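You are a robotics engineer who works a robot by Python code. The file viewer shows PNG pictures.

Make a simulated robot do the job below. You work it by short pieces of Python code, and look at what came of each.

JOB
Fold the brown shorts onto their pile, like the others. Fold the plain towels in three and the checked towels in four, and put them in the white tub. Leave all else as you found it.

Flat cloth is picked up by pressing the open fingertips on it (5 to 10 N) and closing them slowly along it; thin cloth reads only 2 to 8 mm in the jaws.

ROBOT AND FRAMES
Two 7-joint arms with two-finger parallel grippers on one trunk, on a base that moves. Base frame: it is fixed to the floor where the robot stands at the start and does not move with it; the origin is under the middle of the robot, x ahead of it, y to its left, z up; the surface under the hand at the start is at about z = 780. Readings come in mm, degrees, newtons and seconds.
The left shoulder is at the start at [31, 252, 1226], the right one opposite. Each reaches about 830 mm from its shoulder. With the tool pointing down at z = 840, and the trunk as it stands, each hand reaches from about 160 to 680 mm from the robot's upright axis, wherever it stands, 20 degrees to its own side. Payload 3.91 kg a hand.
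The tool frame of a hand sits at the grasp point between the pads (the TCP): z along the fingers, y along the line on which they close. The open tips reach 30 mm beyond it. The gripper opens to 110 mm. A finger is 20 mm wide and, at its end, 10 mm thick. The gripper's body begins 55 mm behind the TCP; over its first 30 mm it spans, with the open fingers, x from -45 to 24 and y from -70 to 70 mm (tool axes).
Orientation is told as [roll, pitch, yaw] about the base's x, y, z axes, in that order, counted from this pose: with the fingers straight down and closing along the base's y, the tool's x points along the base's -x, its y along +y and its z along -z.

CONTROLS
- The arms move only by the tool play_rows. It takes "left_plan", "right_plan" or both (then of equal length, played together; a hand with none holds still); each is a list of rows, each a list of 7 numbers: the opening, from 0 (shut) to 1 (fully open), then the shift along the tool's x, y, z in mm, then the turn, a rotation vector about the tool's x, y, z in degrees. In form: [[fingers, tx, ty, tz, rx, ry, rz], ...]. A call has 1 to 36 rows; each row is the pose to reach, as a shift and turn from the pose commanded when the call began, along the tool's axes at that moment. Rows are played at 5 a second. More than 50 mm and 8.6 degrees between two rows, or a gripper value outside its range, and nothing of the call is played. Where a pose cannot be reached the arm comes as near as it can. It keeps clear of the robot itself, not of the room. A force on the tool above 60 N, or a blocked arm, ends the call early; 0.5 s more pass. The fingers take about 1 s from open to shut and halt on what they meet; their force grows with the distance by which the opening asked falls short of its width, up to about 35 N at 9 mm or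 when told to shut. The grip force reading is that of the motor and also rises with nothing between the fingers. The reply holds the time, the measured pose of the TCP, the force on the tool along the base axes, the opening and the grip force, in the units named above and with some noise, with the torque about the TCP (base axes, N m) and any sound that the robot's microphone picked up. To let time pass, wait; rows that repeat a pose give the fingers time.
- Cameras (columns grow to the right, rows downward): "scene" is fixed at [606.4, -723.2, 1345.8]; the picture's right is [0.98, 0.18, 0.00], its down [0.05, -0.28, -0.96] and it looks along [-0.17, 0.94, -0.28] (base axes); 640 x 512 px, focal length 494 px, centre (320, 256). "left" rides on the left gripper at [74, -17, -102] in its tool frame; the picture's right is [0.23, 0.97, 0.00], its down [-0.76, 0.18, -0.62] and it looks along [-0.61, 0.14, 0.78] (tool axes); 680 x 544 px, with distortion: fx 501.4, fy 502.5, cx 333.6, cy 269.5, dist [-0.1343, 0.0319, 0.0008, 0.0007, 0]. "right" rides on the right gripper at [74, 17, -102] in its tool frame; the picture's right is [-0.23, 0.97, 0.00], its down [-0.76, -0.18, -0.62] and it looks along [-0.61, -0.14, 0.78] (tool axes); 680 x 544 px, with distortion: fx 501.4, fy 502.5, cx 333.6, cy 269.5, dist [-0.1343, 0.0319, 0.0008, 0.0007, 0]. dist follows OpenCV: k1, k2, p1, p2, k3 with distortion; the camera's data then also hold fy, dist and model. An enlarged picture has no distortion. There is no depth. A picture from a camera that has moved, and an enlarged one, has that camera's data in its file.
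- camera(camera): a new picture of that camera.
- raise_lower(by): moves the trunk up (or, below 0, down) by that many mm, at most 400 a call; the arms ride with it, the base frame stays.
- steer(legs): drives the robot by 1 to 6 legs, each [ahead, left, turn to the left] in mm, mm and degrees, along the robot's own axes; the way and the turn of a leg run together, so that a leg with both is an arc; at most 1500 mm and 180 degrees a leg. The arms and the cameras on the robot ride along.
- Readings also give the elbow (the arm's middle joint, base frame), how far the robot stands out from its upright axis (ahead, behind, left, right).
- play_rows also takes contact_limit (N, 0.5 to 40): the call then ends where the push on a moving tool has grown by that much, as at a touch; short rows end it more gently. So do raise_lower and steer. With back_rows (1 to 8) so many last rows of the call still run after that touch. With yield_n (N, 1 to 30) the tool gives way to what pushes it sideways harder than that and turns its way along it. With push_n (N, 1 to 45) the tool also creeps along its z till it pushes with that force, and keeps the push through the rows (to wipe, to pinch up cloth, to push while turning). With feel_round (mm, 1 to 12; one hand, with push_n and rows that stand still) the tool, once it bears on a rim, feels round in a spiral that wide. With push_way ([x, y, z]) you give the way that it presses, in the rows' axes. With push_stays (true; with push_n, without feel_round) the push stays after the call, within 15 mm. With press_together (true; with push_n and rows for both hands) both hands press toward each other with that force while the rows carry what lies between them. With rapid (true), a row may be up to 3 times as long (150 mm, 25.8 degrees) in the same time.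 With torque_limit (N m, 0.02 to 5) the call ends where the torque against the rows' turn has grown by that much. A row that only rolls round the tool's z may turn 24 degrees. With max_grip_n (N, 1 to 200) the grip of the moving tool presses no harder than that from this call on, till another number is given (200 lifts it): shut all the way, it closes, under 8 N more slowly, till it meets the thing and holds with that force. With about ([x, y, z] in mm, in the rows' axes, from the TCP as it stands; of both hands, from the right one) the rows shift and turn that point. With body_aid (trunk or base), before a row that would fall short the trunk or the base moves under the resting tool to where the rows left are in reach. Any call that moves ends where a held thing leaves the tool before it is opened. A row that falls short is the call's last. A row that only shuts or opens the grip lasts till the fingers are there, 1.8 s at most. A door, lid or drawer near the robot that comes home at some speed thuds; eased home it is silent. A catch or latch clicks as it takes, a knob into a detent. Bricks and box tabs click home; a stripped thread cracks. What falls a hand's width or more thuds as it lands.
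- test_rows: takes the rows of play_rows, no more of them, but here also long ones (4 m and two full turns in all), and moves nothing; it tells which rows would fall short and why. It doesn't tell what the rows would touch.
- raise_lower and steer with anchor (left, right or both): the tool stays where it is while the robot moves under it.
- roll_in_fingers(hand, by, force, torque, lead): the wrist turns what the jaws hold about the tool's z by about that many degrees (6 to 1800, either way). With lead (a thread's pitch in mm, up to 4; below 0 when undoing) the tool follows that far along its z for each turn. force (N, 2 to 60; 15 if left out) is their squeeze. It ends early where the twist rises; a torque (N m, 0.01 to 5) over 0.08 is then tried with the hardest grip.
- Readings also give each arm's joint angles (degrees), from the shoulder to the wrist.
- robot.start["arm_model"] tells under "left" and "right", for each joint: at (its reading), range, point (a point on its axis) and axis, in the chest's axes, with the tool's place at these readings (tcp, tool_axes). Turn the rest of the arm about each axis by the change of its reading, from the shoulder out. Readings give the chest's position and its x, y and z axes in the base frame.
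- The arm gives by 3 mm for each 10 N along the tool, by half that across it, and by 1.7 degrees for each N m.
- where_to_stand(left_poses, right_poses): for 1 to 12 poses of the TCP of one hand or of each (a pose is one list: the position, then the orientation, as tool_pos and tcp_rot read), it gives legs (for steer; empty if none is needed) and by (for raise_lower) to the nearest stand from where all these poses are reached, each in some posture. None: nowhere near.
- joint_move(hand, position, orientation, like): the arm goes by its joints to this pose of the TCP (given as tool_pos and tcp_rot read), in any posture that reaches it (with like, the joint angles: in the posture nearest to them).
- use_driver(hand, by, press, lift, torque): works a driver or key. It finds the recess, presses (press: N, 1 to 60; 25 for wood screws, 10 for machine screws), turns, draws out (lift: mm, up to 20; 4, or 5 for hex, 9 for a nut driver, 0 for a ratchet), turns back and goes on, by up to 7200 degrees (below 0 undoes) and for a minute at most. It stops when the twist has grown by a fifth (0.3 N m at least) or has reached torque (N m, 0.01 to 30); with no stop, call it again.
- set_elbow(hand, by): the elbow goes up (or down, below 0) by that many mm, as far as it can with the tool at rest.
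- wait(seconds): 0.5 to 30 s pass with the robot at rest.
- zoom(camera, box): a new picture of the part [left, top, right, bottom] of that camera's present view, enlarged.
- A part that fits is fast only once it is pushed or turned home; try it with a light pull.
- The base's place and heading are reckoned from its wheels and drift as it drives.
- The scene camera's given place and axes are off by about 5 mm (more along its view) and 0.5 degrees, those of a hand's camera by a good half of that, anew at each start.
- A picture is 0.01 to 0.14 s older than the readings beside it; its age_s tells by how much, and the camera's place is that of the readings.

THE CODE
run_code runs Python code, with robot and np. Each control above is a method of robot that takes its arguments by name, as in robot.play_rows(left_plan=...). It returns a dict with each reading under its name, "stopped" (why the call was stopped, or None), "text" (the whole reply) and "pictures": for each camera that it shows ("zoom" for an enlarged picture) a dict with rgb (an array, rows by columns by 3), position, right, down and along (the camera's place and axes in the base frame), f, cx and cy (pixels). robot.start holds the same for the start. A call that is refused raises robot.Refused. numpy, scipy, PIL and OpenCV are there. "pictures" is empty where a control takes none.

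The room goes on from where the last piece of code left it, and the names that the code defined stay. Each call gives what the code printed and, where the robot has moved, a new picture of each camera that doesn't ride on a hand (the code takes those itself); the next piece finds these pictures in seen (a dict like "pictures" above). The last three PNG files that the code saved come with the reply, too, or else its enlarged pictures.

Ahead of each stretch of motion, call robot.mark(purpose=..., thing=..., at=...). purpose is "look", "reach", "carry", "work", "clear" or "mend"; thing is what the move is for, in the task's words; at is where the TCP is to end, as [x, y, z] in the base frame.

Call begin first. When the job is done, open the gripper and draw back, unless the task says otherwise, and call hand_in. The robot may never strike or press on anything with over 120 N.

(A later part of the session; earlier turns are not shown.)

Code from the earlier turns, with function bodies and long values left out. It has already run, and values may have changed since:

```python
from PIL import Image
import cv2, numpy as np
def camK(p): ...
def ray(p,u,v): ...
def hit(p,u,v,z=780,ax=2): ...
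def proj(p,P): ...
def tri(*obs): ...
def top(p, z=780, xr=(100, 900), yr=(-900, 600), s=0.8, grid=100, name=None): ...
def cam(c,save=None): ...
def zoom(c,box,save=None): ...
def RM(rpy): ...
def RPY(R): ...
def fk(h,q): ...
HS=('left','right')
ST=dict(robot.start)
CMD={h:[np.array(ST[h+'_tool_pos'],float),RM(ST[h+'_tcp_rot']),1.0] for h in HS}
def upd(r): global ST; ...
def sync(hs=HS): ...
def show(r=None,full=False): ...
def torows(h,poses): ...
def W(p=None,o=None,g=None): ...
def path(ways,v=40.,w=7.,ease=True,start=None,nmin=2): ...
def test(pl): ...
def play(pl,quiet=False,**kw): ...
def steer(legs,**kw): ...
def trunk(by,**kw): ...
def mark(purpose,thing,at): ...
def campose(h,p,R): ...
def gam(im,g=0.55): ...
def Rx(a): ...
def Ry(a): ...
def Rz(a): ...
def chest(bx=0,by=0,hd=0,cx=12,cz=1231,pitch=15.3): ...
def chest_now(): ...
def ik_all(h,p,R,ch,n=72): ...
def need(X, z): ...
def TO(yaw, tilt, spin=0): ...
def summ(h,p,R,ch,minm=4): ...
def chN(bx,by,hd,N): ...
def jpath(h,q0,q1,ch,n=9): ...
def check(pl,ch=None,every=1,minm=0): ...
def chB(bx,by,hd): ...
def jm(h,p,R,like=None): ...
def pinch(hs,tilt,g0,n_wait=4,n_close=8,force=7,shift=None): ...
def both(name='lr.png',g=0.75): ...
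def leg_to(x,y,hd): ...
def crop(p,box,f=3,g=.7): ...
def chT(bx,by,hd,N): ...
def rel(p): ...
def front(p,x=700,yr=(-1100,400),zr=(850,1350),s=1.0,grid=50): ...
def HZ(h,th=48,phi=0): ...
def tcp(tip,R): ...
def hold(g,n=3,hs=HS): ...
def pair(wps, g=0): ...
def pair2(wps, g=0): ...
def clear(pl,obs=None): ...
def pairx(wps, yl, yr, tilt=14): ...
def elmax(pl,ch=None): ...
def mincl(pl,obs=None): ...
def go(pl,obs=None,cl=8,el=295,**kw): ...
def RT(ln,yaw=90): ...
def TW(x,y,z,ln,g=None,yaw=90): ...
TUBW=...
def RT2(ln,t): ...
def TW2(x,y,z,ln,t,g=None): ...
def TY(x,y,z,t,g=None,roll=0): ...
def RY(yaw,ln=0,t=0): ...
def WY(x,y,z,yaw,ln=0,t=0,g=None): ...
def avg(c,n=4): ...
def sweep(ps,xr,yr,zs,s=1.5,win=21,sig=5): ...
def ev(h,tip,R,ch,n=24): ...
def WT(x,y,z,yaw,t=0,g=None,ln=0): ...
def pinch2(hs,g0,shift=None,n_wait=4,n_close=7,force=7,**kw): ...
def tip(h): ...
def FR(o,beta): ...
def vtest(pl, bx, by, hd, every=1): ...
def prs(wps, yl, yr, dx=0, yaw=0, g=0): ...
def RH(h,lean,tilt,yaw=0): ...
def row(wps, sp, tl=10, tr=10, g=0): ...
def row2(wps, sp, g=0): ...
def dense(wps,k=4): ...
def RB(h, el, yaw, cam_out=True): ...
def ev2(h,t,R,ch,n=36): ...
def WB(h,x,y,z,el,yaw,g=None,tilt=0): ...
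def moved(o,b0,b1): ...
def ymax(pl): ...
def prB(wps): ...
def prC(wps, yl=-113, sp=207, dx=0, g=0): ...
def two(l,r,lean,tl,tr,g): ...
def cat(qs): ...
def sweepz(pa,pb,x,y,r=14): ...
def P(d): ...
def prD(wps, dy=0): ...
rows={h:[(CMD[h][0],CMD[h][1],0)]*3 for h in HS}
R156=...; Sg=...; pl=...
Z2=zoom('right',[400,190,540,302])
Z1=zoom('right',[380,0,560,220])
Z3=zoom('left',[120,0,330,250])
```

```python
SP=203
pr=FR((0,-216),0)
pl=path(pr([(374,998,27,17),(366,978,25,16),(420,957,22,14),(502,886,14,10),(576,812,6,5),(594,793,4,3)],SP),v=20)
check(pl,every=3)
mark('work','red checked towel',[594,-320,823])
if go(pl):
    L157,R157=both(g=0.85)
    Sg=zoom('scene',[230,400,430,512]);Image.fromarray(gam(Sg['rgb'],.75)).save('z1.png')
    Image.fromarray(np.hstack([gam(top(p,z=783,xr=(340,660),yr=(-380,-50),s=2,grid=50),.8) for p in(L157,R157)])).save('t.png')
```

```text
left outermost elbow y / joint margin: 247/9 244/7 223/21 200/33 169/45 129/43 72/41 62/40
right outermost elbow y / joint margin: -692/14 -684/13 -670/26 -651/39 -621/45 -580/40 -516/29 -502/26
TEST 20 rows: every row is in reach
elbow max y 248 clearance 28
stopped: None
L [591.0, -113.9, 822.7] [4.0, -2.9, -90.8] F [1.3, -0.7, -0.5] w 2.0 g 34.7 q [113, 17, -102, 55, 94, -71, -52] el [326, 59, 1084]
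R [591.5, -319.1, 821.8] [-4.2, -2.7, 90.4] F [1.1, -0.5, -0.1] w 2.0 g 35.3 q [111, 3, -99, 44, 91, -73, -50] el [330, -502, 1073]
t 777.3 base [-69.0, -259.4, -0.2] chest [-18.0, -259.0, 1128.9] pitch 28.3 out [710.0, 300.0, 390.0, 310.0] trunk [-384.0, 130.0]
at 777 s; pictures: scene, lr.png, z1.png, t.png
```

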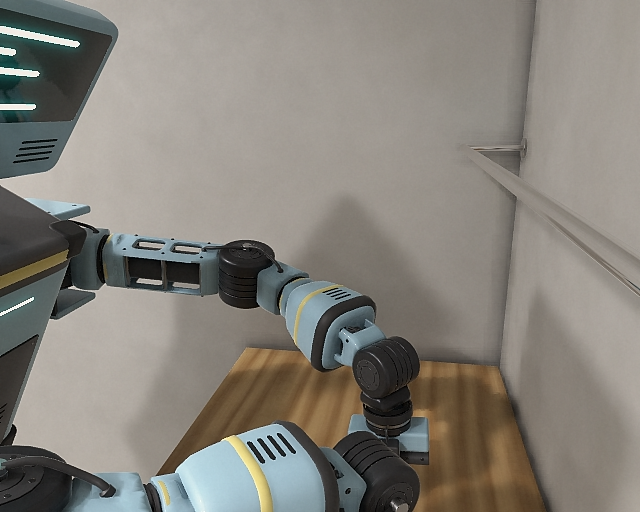

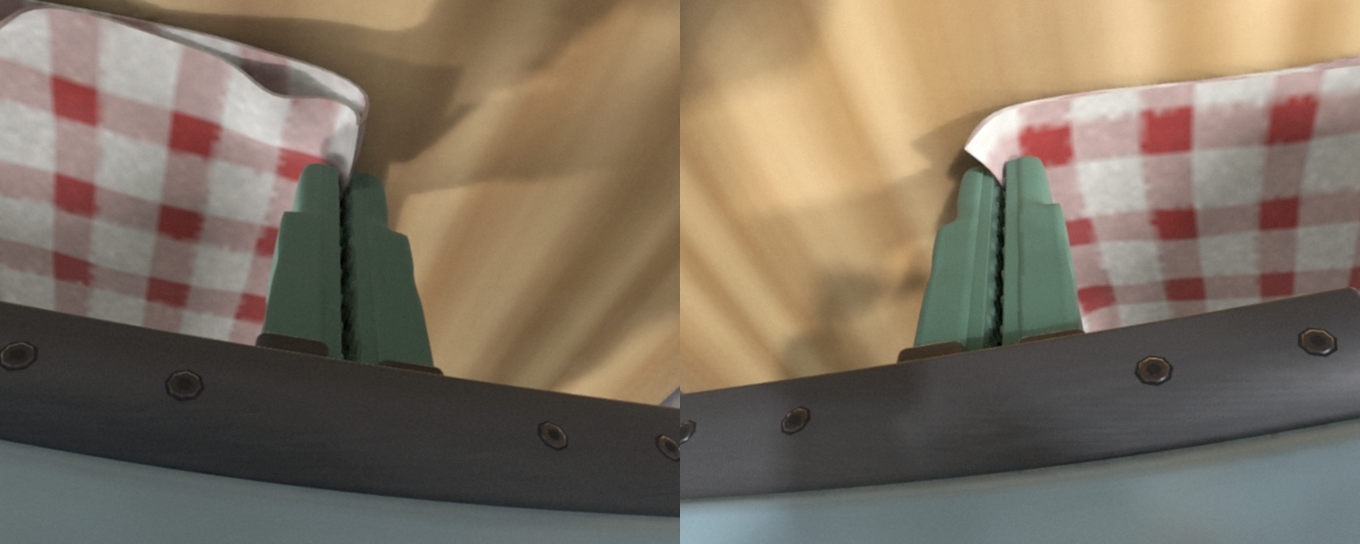

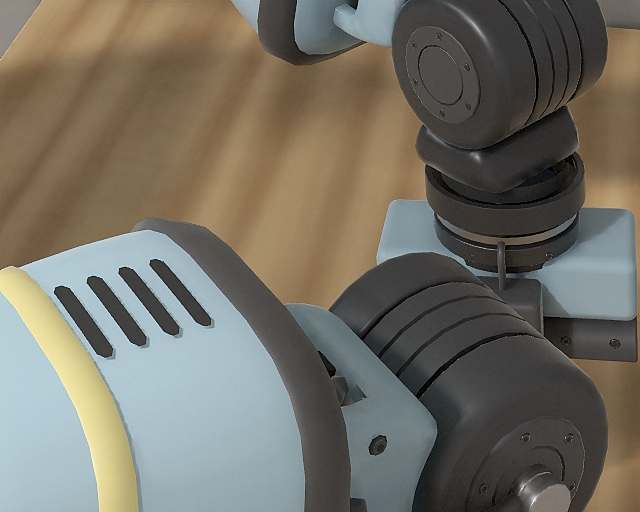

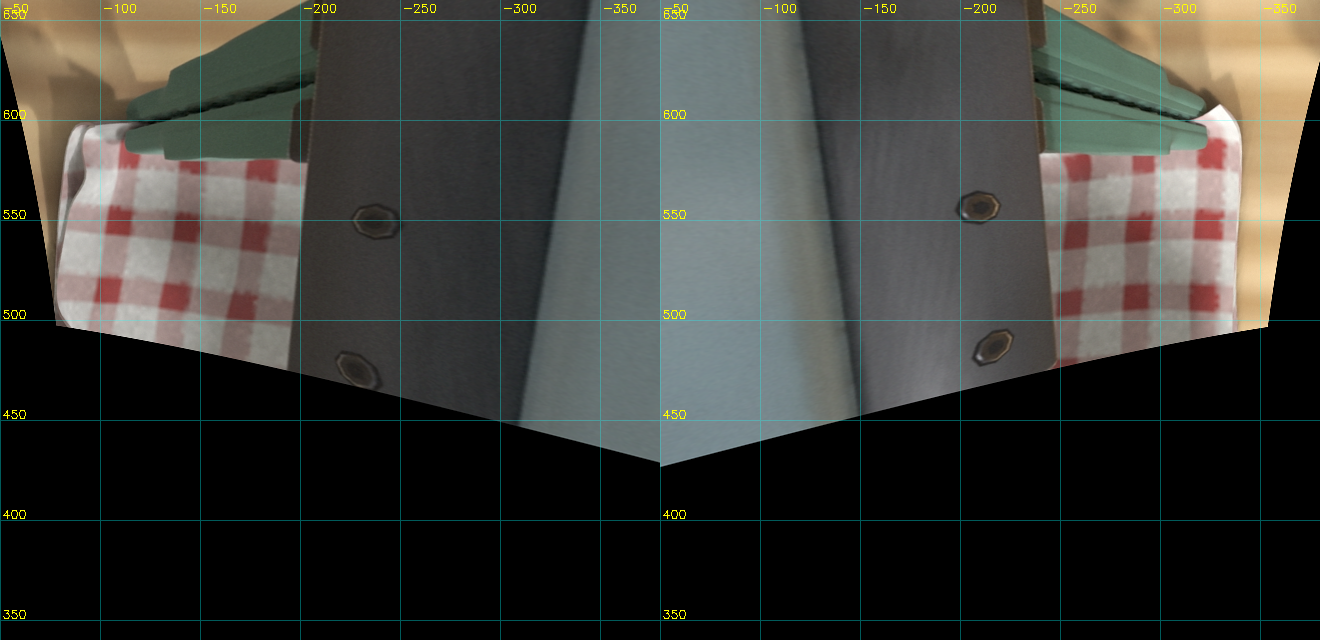

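```python
pl=path(pr([(600,790,4,3,0),(604,791,4,3,0.12),(610,793,4,3,0.25),(604,830,4,4,0.3)],SP),v=12,ease=False)
pl_b=path({'left':[WT(490,-120,895,-100,10,0.35)],'right':[WT(470,-330,900,80,10,0.35)]},v=32,start={h:pl[h][-1] for h in HS})
al={h:pl[h]+pl_b[h] for h in HS}
mark('clear','red checked towel',[470,-335,930])
if go(al):
    L158,R158=both(g=0.85)
    Image.fromarray(np.hstack([gam(top(p,z=783,xr=(340,660),yr=(-380,-50),s=2,grid=50),.8) for p in(L158,R158)])).save('t.png')
```

```text
TEST 13 rows: every row is in reach
elbow max y 151 clearance 26
stopped: None
L [491.2, -114.8, 924.1] [0.0, -9.7, -100.2] F [1.4, -1.0, -0.6] w 38.1 g 0.1 q [123, 33, -98, 88, 101, -78, -47] el [295, 148, 1140]
R [468.7, -335.0, 929.1] [0.0, -9.9, 79.9] F [1.0, -0.3, 0.2] w 38.4 g 0.0 q [122, 26, -96, 93, 96, -76, -15] el [309, -634, 1139]
t 780.4 base [-69.0, -259.4, -0.2] chest [-18.0, -258.7, 1130.5] pitch 28.2 out [620.0, 300.0, 480.0, 440.0] trunk [-384.0, 130.0]
at 780 s; pictures: scene, lr.png, t.png
```

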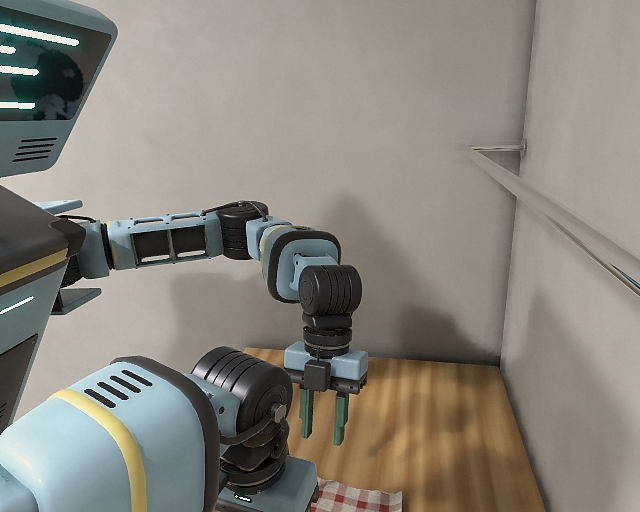

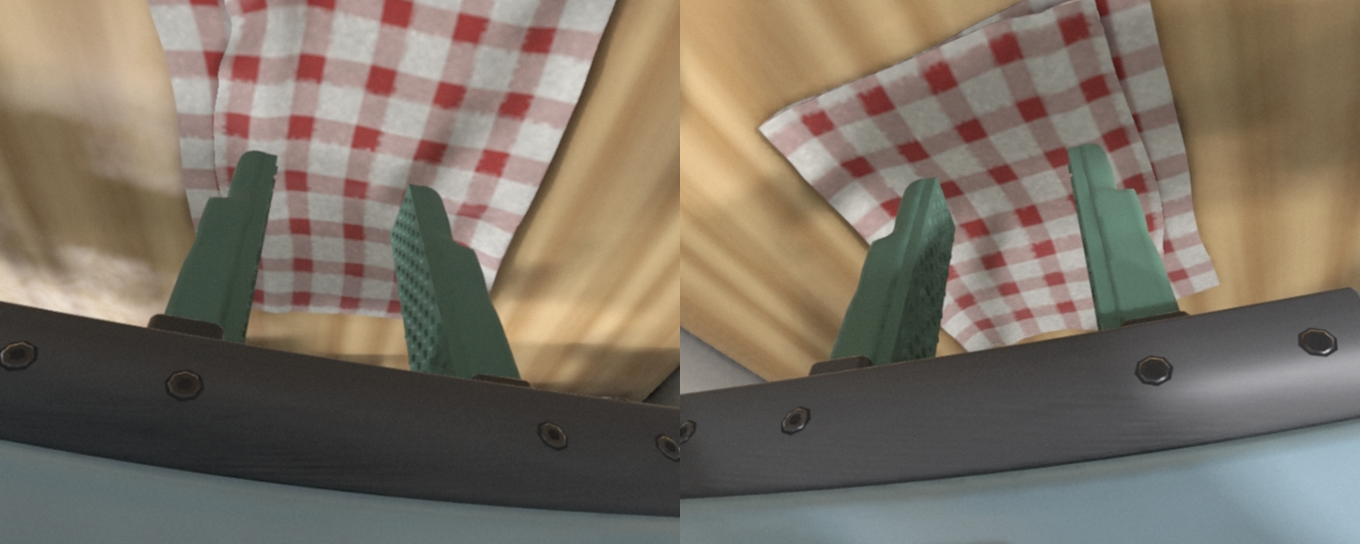

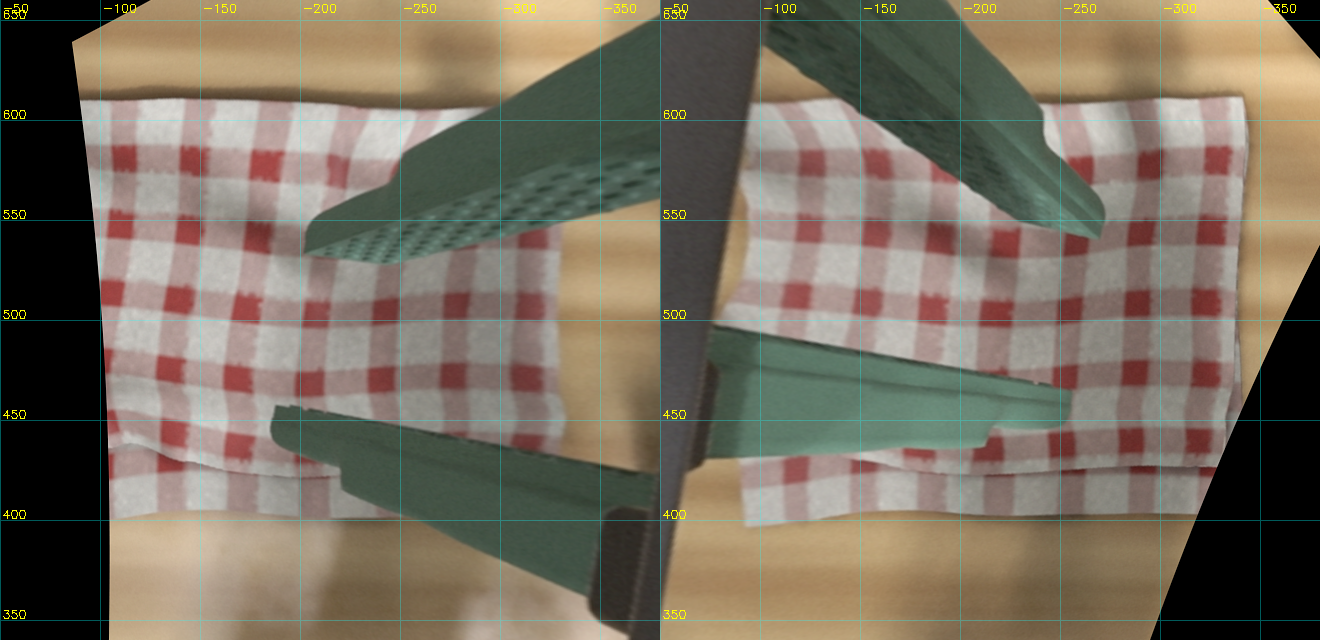

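```python
mark('reach','red checked towel',[420,-213,812])
pl=path({'left':[WT(490,-150,885,-135,10,0.4),WT(483,-208,860,-178,10,0.4)],
         'right':[WT(380,-315,885,42,10,0.4),WT(308,-212,860,2,10,0.4)]},v=36)
if go(pl):
    steer([leg_to(44,-260,0)])
    L159,R159=both(g=0.85)
    Image.fromarray(np.hstack([gam(top(L159,z=785,xr=(500,640),yr=(-360,-60),s=2.4,grid=20),.8),gam(top(R159,z=784,xr=(380,520),yr=(-360,-60),s=2.4,grid=20),.8)])).save('t.png')
```

```text
TEST 14 rows: every row is in reach
elbow max y 149 clearance 90
stopped: None
L [487.6, -208.0, 888.7] [-0.2, -10.2, -178.4] F [1.5, -1.0, -1.3] w 44.2 g 0.0 q [118, 12, -97, 70, 101, -88, -122] el [332, 33, 1112]
R [303.4, -211.4, 888.9] [-0.4, -10.1, 2.1] F [1.1, -0.7, 0.3] w 44.5 g 0.1 q [121, 4, -100, 112, 79, -83, 107] el [333, -509, 1131]
t 783.7 base [-69.0, -259.4, -0.2] chest [-17.8, -259.1, 1129.0] pitch 28.3 out [670.0, 300.0, 360.0, 320.0] trunk [-384.0, 130.0]
stopped: None
L [600.1, -205.4, 887.9] [-0.2, -10.2, -178.1] F [2.0, -1.1, -1.2] w 44.2 g 0.0 q [118, 12, -97, 70, 100, -88, -122] el [443, 35, 1112]
R [415.6, -209.7, 888.3] [-0.3, -10.0, 2.4] F [1.5, -1.1, 0.0] w 44.5 g 0.0 q [121, 4, -100, 112, 79, -83, 107] el [446, -507, 1131]
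t 785.2 base [44.7, -259.1, 0.1] chest [95.2, -258.6, 1129.1] pitch 28.3 out [680.0, 300.0, 360.0, 320.0] trunk [-384.0, 131.0]
at 785 s; pictures: scene, lr.png, t.png
```

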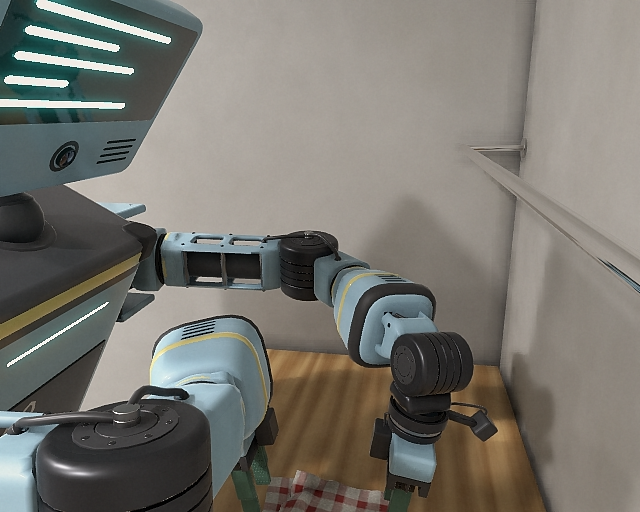

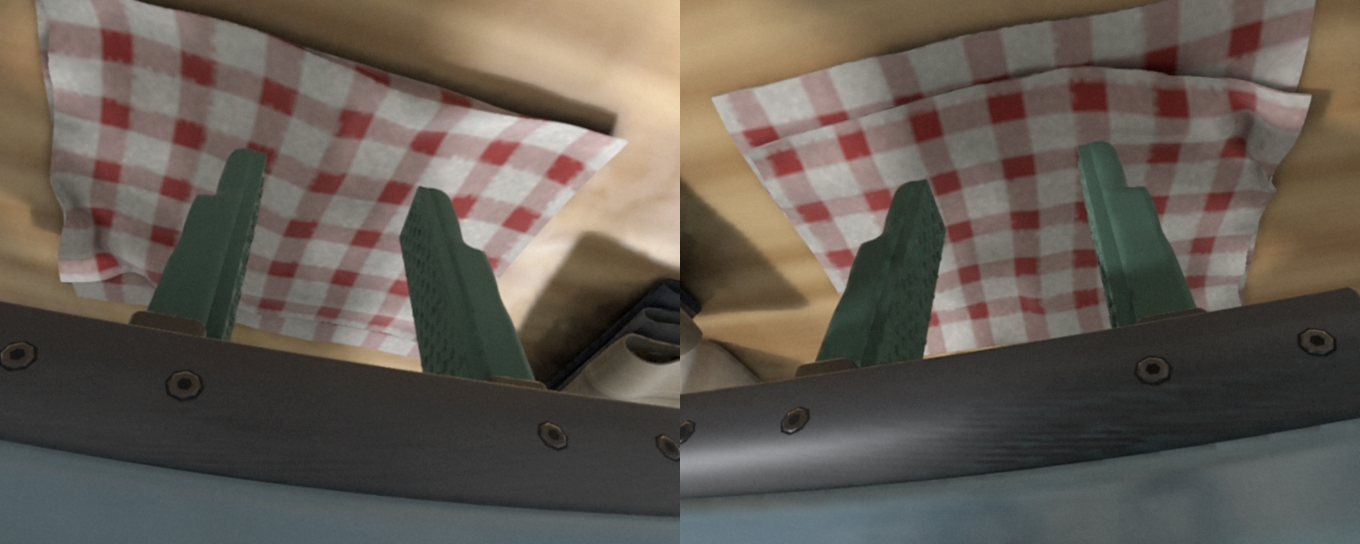

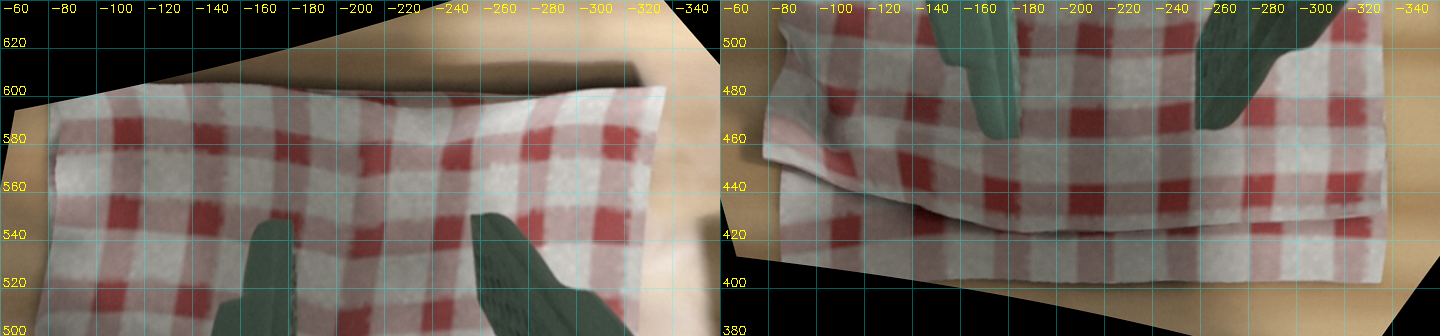

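```python
pl=path({'left':[WT(594,-209,796,-179,10,0.4)],'right':[WT(425.5,-209.5,795,1,10,0.4)]},v=25)
if go(pl,quiet=True):
    mark('work','red checked towel',[420,-210,1060])
    r=pinch2(['left','right'],0.4,n_wait=5,n_close=9,force=8)
    print(tip('left'),tip('right'))
    L160,R160=both(g=0.85)
    Z2=zoom('right',[220,60,440,236]);Z1=zoom('left',[230,60,450,236]);Image.fromarray(np.hstack([gam(Z1['rgb'],.8),gam(Z2['rgb'],.7)])).save('z1.png')
```

```text
TEST 3 rows: every row is in reach
elbow max y 34 clearance 93
stopped: None
L [599.4, -208.7, 809.7] [-0.2, -10.1, -178.9] F [0.9, 0.8, 10.1] w 8.2 g 15.0 q [110, 10, -98, 65, 95, -83, -124] el [440, 22, 1065]
R [419.4, -209.3, 813.0] [-0.3, -9.9, 1.3] F [0.7, -2.7, 6.6] w 7.8 g 28.5 q [113, 4, -106, 108, 70, -79, 108] el [444, -501, 1080]
t 795.3 base [45.1, -259.1, 0.1] chest [93.6, -258.8, 1129.1] pitch 28.2 out [670.0, 300.0, 350.0, 320.0] trunk [-384.0, 131.0]
[ 594.2 -208.8  780.2] [ 424.6 -209.2  783.5]
at 795 s; pictures: scene, lr.png, z1.png
```

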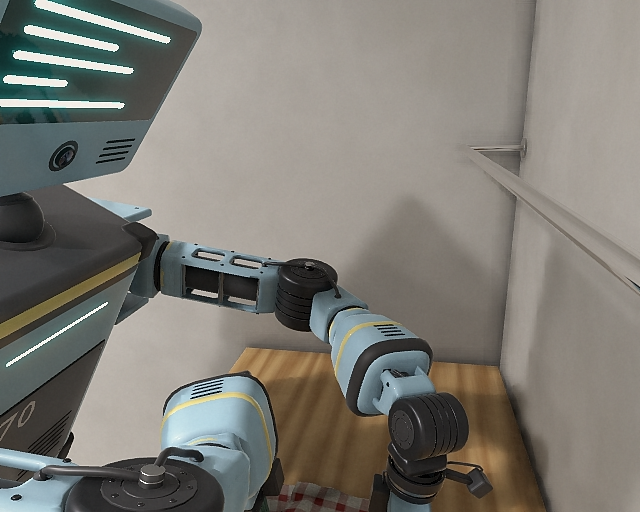

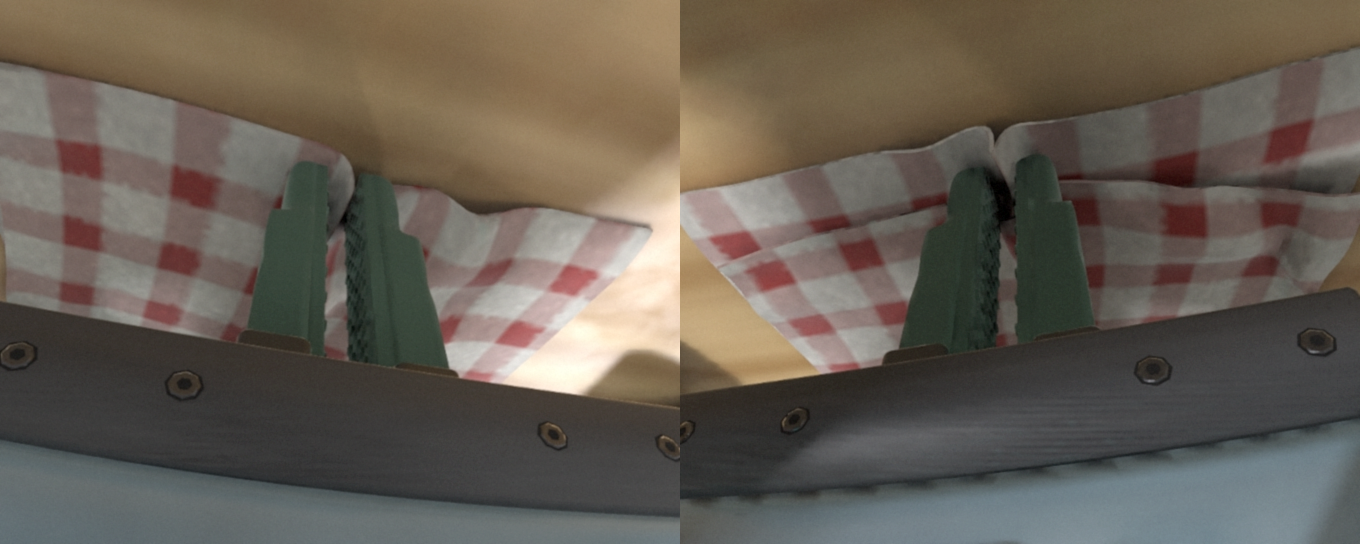

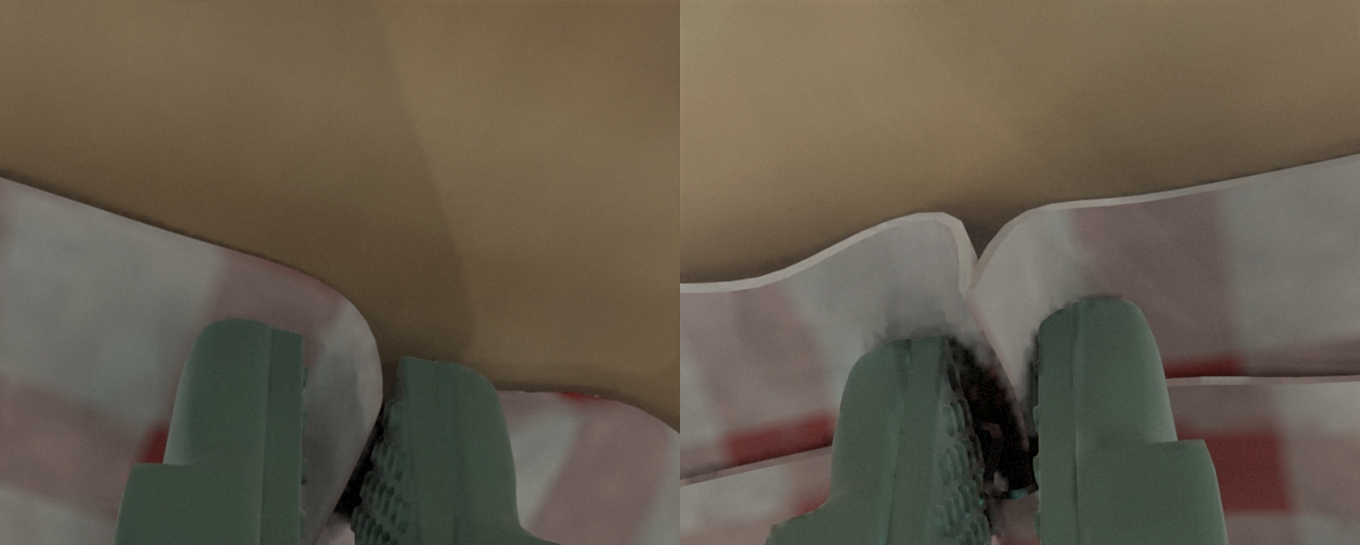

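```python
mark('mend','red checked towel',[420,-209,813])
p,R,_=CMD['right'];up=np.array([0,0,5.]);sy=np.array([0,6.,0])
play({'right':[(p+up,R,0.0),(p+up+sy*0.5,R,0.125),(p+up+sy,R,0.18),(p+sy+[0,0,1.5],R,0.18)]},quiet=True)
print(ST['right_width'])
CMD['right'][1]=R
r=pinch2(['right'],0.18,shift={'right':[0,-7,0]},n_wait=3,n_close=4,force=8)
print(tip('right'))
L161,R161=both(g=0.85)
Z2=zoom('right',[220,60,440,236]);Z1=zoom('left',[230,60,450,236]);Image.fromarray(np.hstack([gam(Z1['rgb'],.8),gam(Z2['rgb'],.6)])).save('z1.png')
```

```text
20.1
stopped: None
L [599.3, -208.6, 809.7] [-0.2, -10.1, -178.9] F [1.5, 0.4, 8.9] w 8.2 g 15.5 q [110, 10, -98, 65, 95, -83, -124] el [440, 22, 1065]
R [418.9, -208.7, 812.8] [0.4, -10.3, 1.1] F [-0.2, 1.0, 8.9] w 3.1 g 35.1 q [113, 4, -106, 108, 69, -79, 108] el [444, -504, 1078]
t 798.4 base [45.1, -259.1, 0.1] chest [93.4, -258.5, 1129.1] pitch 28.2 out [670.0, 300.0, 350.0, 320.0] trunk [-384.0, 131.0]
[ 424.1 -208.6  783.3]
at 799 s; pictures: scene, lr.png, z1.png
```

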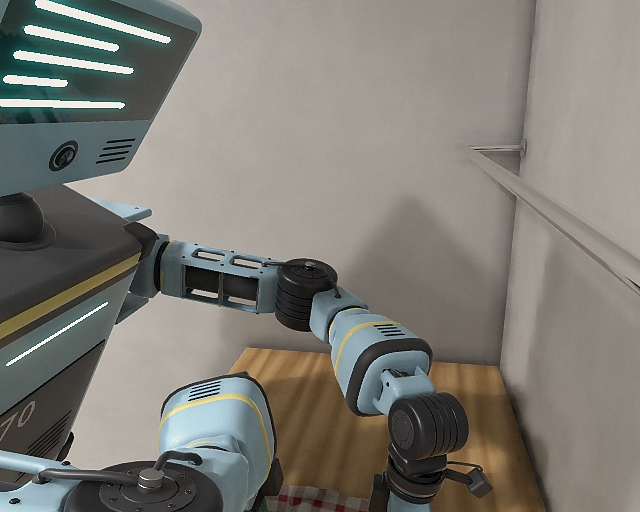

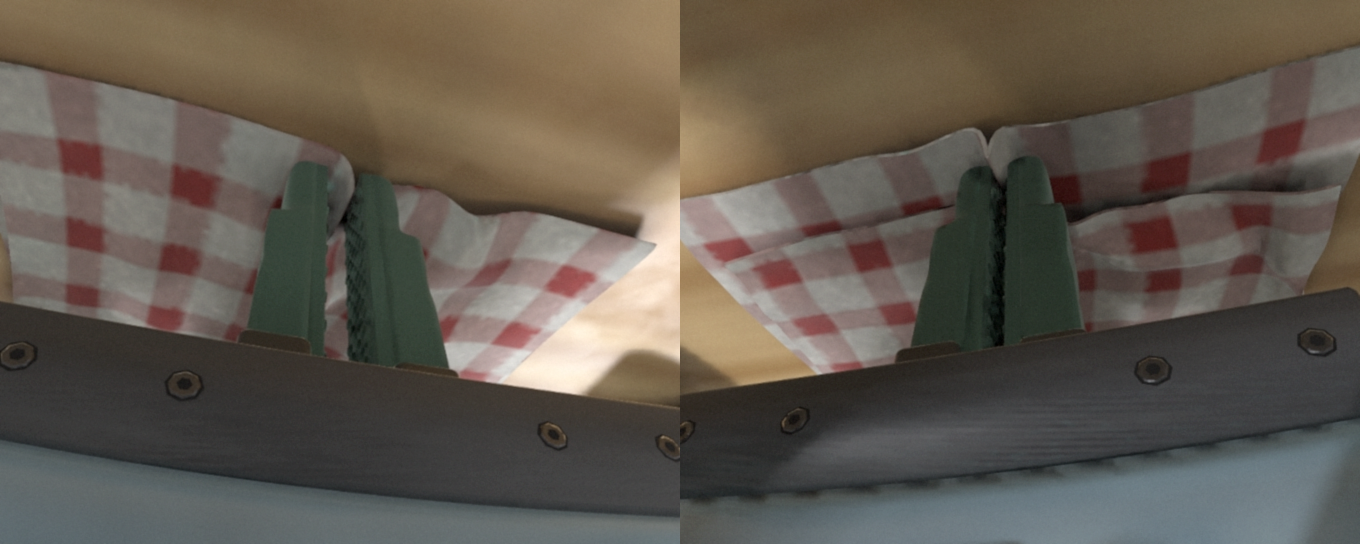

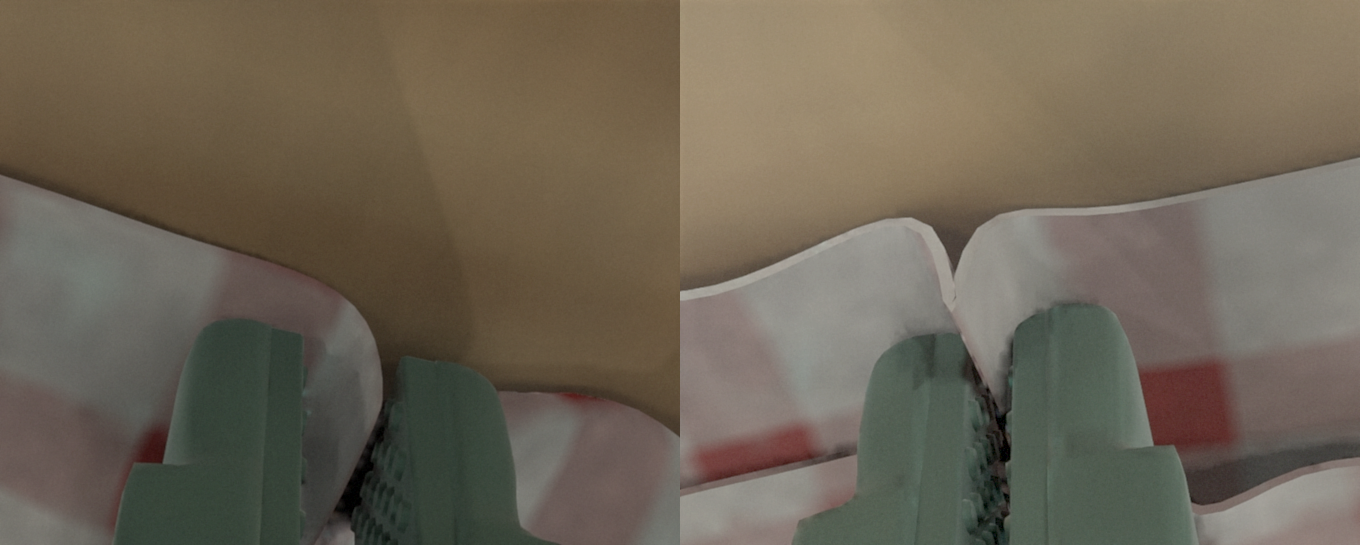

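```python
tl,tr=tip('left'),tip('right')
mark('carry','folded red towel',[620,-735,865])
pl=path({'left':[WT(tl[0]-0.5,tl[1],822,-179,10,0),WT(tl[0]-1,tl[1],900,-179,10,0),WT(tl[0]-1,tl[1],1025,-179,6,0)],'right':[WT(tr[0]+0.5,tr[1],825,1,10,0),WT(tr[0]+1,tr[1],903,1,10,0),WT(tr[0]+1,tr[1],1028,1,12,0)]},v=18)
if go(pl):
    L162,R162=both(g=0.85)
    Sg=zoom('scene',[215,360,435,512]);Z2=zoom('right',[220,0,470,236]);Image.fromarray(np.hstack([gam(Sg['rgb'],.75),gam(Z2['rgb'],.7)[:512]])).save('z1.png')
```

```text
TEST 16 rows: every row is in reach
elbow max y 36 clearance 85
!! off left 4.8 0.3
!! off right 4.1 0.3
stopped: None
L [594.8, -209.3, 1050.3] [0.1, -6.2, -179.2] F [1.8, -1.5, -1.0] w 2.7 g 35.1 q [130, 13, -87, 71, 105, -102, -119] el [436, 37, 1189]
R [418.6, -210.1, 1053.5] [0.2, -11.9, 1.1] F [0.9, -0.9, 0.3] w 3.1 g 34.4 q [134, 6, -82, 110, 96, -96, 103] el [433, -514, 1214]
t 802.7 base [45.1, -259.1, 0.1] chest [94.5, -258.6, 1129.3] pitch 28.2 out [660.0, 300.0, 360.0, 320.0] trunk [-384.0, 131.0]
at 803 s; pictures: scene, lr.png, z1.png
```

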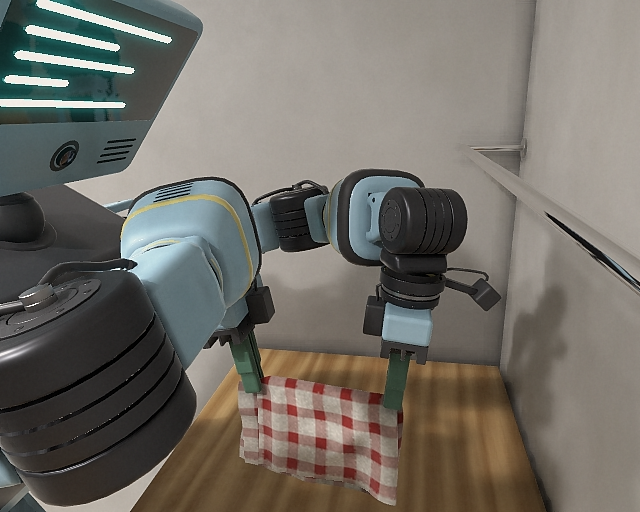

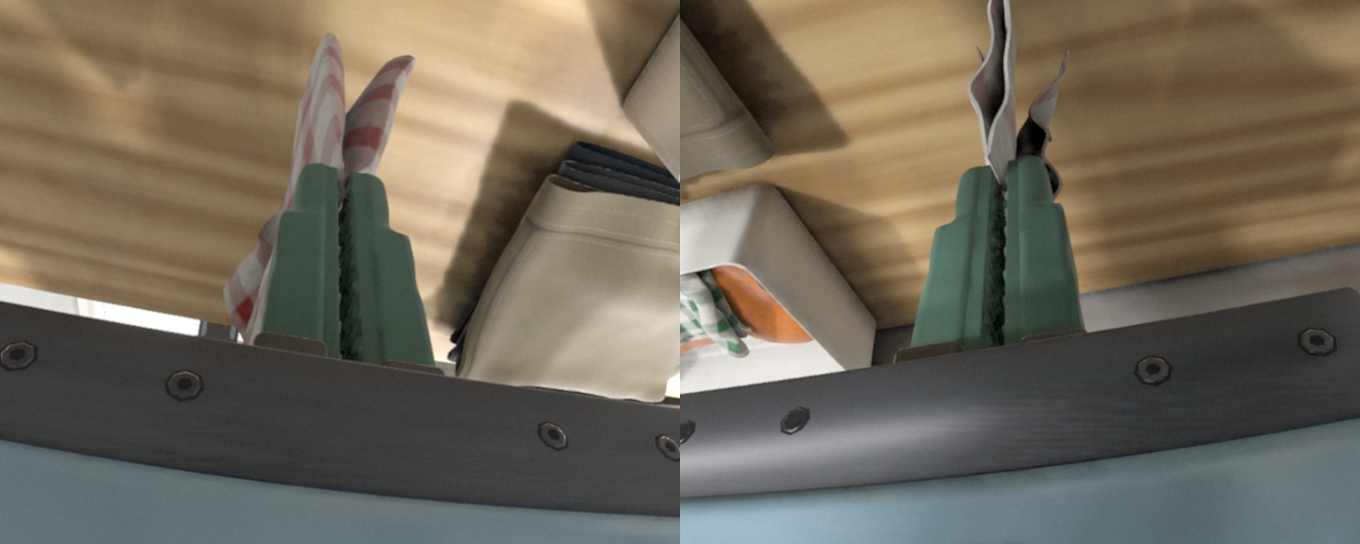

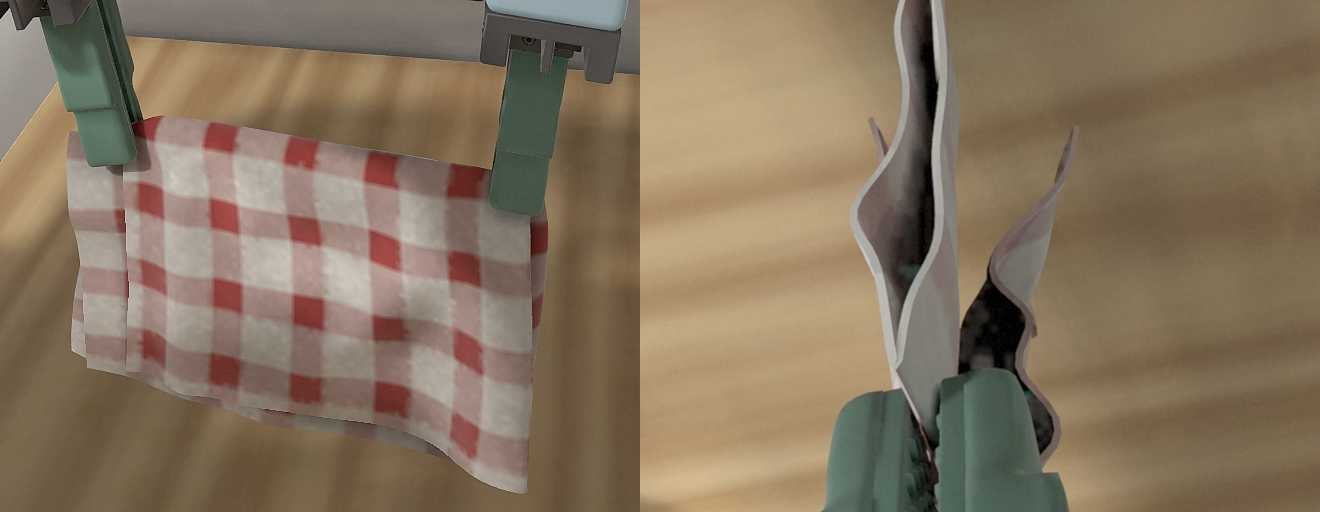

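```python
steer([leg_to(52,-255,-19)])
tl,tr=tip('left'),tip('right');v=tr-tl;th0=np.degrees(np.arctan2(v[1],v[0]))%360;SP=float(np.linalg.norm(v));print(tl,tr,th0,SP)
wA=[(tl[0],tl[1],tl[2],th0,v[2],(0,6),(0,12)),(602,-442,1030,205,0,(6,10),(6,11)),(655,-512,1030,245,-5,(18,16),(18,7)),(706,-554,1008,268,-12,(32,16),(30,4)),(730,-560,984,270,-18,(38,16),(36,3))]
plA=path(row2(dense(wA),SP),v=22,w=5.5);check(plA,every=4);clear(plA,TUBW)
if go(plA,obs=TUBW):
    L163,R163=both(g=0.8)
```

```text
stopped: None
L [587.0, -386.5, 1049.7] [0.1, -5.8, 162.0] F [1.1, -1.8, -0.9] w 2.7 g 35.3 q [130, 13, -87, 72, 104, -101, -118] el [517, -100, 1189]
R [420.0, -330.4, 1053.6] [0.2, -11.9, -17.8] F [0.8, -1.4, 0.0] w 3.1 g 34.8 q [134, 6, -82, 110, 96, -96, 103] el [335, -623, 1214]
t 804.7 base [52.9, -254.1, -18.8] chest [98.2, -270.6, 1129.3] pitch 28.2 out [660.0, 300.0, 360.0, 320.0] trunk [-384.0, 130.0]
[ 584.1 -385.6 1019.9] [ 425.9 -332.2 1024.2] 161.33864377293852 167.0137848195517
left outermost elbow y / joint margin: -101/24 -115/26 -123/30 -129/31 -137/29 -160/25 -201/18 -216/15
right outermost elbow y / joint margin: -631/25 -707/26 -762/27 -783/27 -783/32 -768/37 -735/45 -725/48
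left clearance {'near': (133, 27), 'far': (119, 27), 'l': (133, 27), 'r': (222, 27), 'pile': (196, 0), 'bodyz': (1000, 27)}
right clearance {'near': (124, 27), 'far': (107, 27), 'l': (185, 8), 'r': (82, 27), 'pile': (190, 16), 'bodyz': (993, 27)}
TEST 28 rows: every row is in reach
elbow max y -101 clearance 82
stopped: None
L [712.2, -552.5, 1006.7] [39.0, -12.6, -100.0] F [0.8, -1.2, -0.9] w 2.7 g 34.6 q [128, -9, -104, 45, 75, -59, -14] el [474, -219, 1165]
R [712.0, -727.5, 990.6] [-36.0, -2.3, 91.7] F [0.5, -0.7, -0.2] w 3.1 g 34.8 q [116, 25, -78, 47, 82, -61, -88] el [294, -723, 1113]
t 811.9 base [52.9, -254.1, -18.8] chest [98.1, -270.8, 1128.9] pitch 28.3 out [810.0, 300.0, 320.0, 430.0] trunk [-384.0, 130.0]
at 812 s; pictures: scene, lr.png
```

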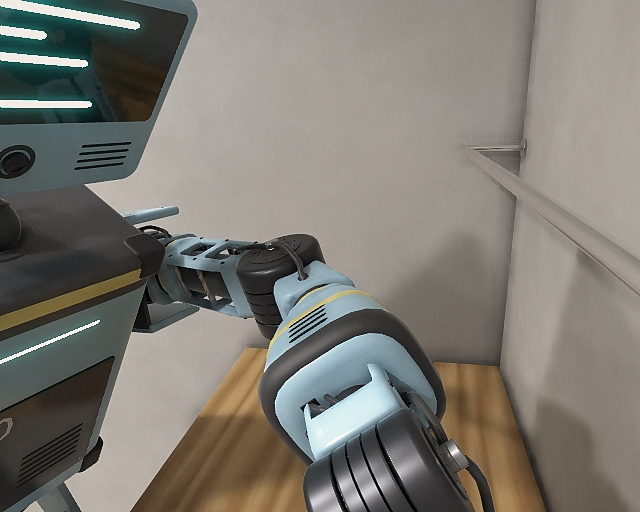

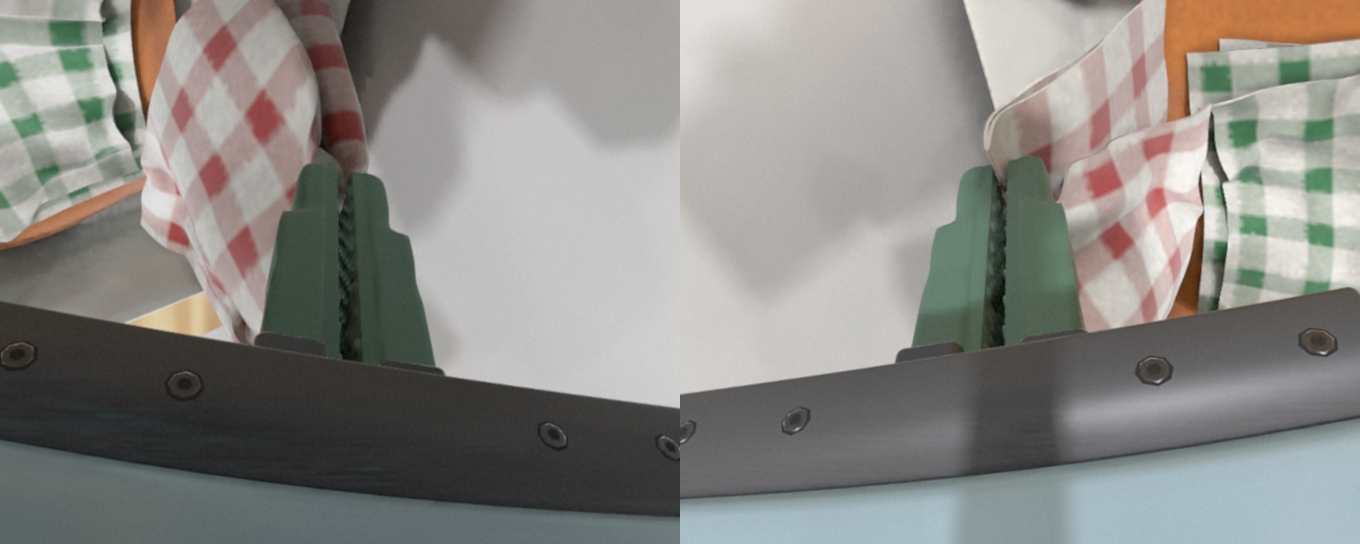

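```python
print(tip('left'),tip('right'))
for z in(840,850,860): print(z,'outer',hit(R163,531,107,z).round(),hit(R163,523,205,z).round(),hit(R163,490,310,z).round(),'inner',hit(R163,484,0,z).round())
for z in(855,865,875): print(z,'left',hit(L163,185,15,z).round(),hit(L163,155,85,z).round())
print(tri((R163,531,107),(L163,141,222)),'green',hit(R163,507,53,820).round(),hit(R163,541,40,817).round(),hit(R163,533,105,824).round())
w=[(730,-560,984,270,-18,(38,16),(36,3)),(734,-560,956,270,-22,(40,16),(38,3)),(694,-560,950,270,-25,(33,17),(31,3)),(656,-560,928,270,-27,(26,18),(24,3)),(629,-560,895,270,-27,(19,19),(17,3)),(613,-560,866,270,-29,(12,20),(11,3))]
plB=path(row2(dense(w,2),SP),v=13,w=6);check(plB,every=3);clear(plB,TUBW);r=test(plB)
```

```text
[ 730. -560.  984.] [ 730. -726.  966.]
840 outer [ 713. -694.  840.] [ 717. -636.  840.] [ 738. -543.  840.] inner [ 733. -743.  840.]
850 outer [ 710. -699.  850.] [ 713. -643.  850.] [ 734. -555.  850.] inner [ 729. -746.  850.]
860 outer [ 706. -704.  860.] [ 710. -651.  860.] [ 729. -566.  860.] inner [ 725. -749.  860.]
855 left [ 740. -576.  855.] [ 724. -611.  855.]
865 left [ 735. -570.  865.] [ 720. -603.  865.]
875 left [ 731. -564.  875.] [ 717. -595.  875.]
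(array([ 707.2, -703.3,  859.3]), [0.6, 0.6]) green [ 731. -711.  820.] [ 715. -717.  817.] [ 717. -687.  824.]
left outermost elbow y / joint margin: -215/15 -213/16 -200/18 -192/20 -187/21 -186/21 -186/21
right outermost elbow y / joint margin: -725/48 -730/49 -749/53 -760/51 -762/48 -755/44 -753/44
left clearance {'near': (37, 16), 'far': (96, 3), 'l': (47, 16), 'r': (201, 16), 'pile': (85, 16), 'bodyz': (922, 16)}
right clearance {'near': (28, 16), 'far': (81, 3), 'l': (237, 16), 'r': (33, 16), 'pile': (76, 16), 'bodyz': (906, 16)}
TEST 17 rows: every row is in reach
at 812 s; pictures: scene
```

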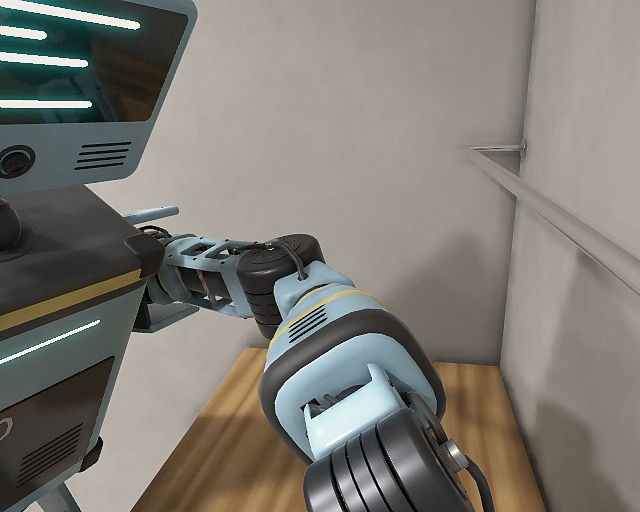

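```python
w=[(730,-560,984,270,-18,(38,16),(36,3)),(744,-560,966,270,-24,(42,16),(40,3)),(732,-560,954,270,-24,(40,16),(38,3)),(694,-560,948,270,-25,(33,17),(31,3)),(655,-560,928,270,-27,(26,18),(24,3)),(628,-560,896,270,-27,(19,19),(17,3)),(612,-560,868,270,-29,(12,20),(11,3))]
plB=path(row2(dense(w,2),SP),v=13,w=6)
if go(plB,obs=TUBW):
    L164,R164=both(g=0.8)
    Image.fromarray(np.hstack([gam(top(p,z=835,xr=(540,820),yr=(-800,-480),s=2,grid=50),.8) for p in(L164,R164)])).save('t.png')
```

```text
TEST 17 rows: every row is in reach
elbow max y -186 clearance 30
stopped: None
L [606.8, -550.2, 896.3] [12.9, -19.4, -94.5] F [1.2, -1.0, -0.6] w 2.7 g 34.7 q [118, -3, -99, 60, 84, -61, -8] el [494, -189, 1112]
R [605.9, -725.7, 869.0] [-10.9, -2.8, 90.5] F [0.9, -0.6, 0.0] w 3.1 g 34.6 q [108, 32, -83, 60, 83, -76, -82] el [262, -753, 1074]
t 816.3 base [52.9, -254.1, -18.8] chest [97.6, -270.9, 1129.9] pitch 28.2 out [730.0, 300.0, 310.0, 470.0] trunk [-384.0, 130.0]
at 816 s; pictures: scene, lr.png, t.png
```

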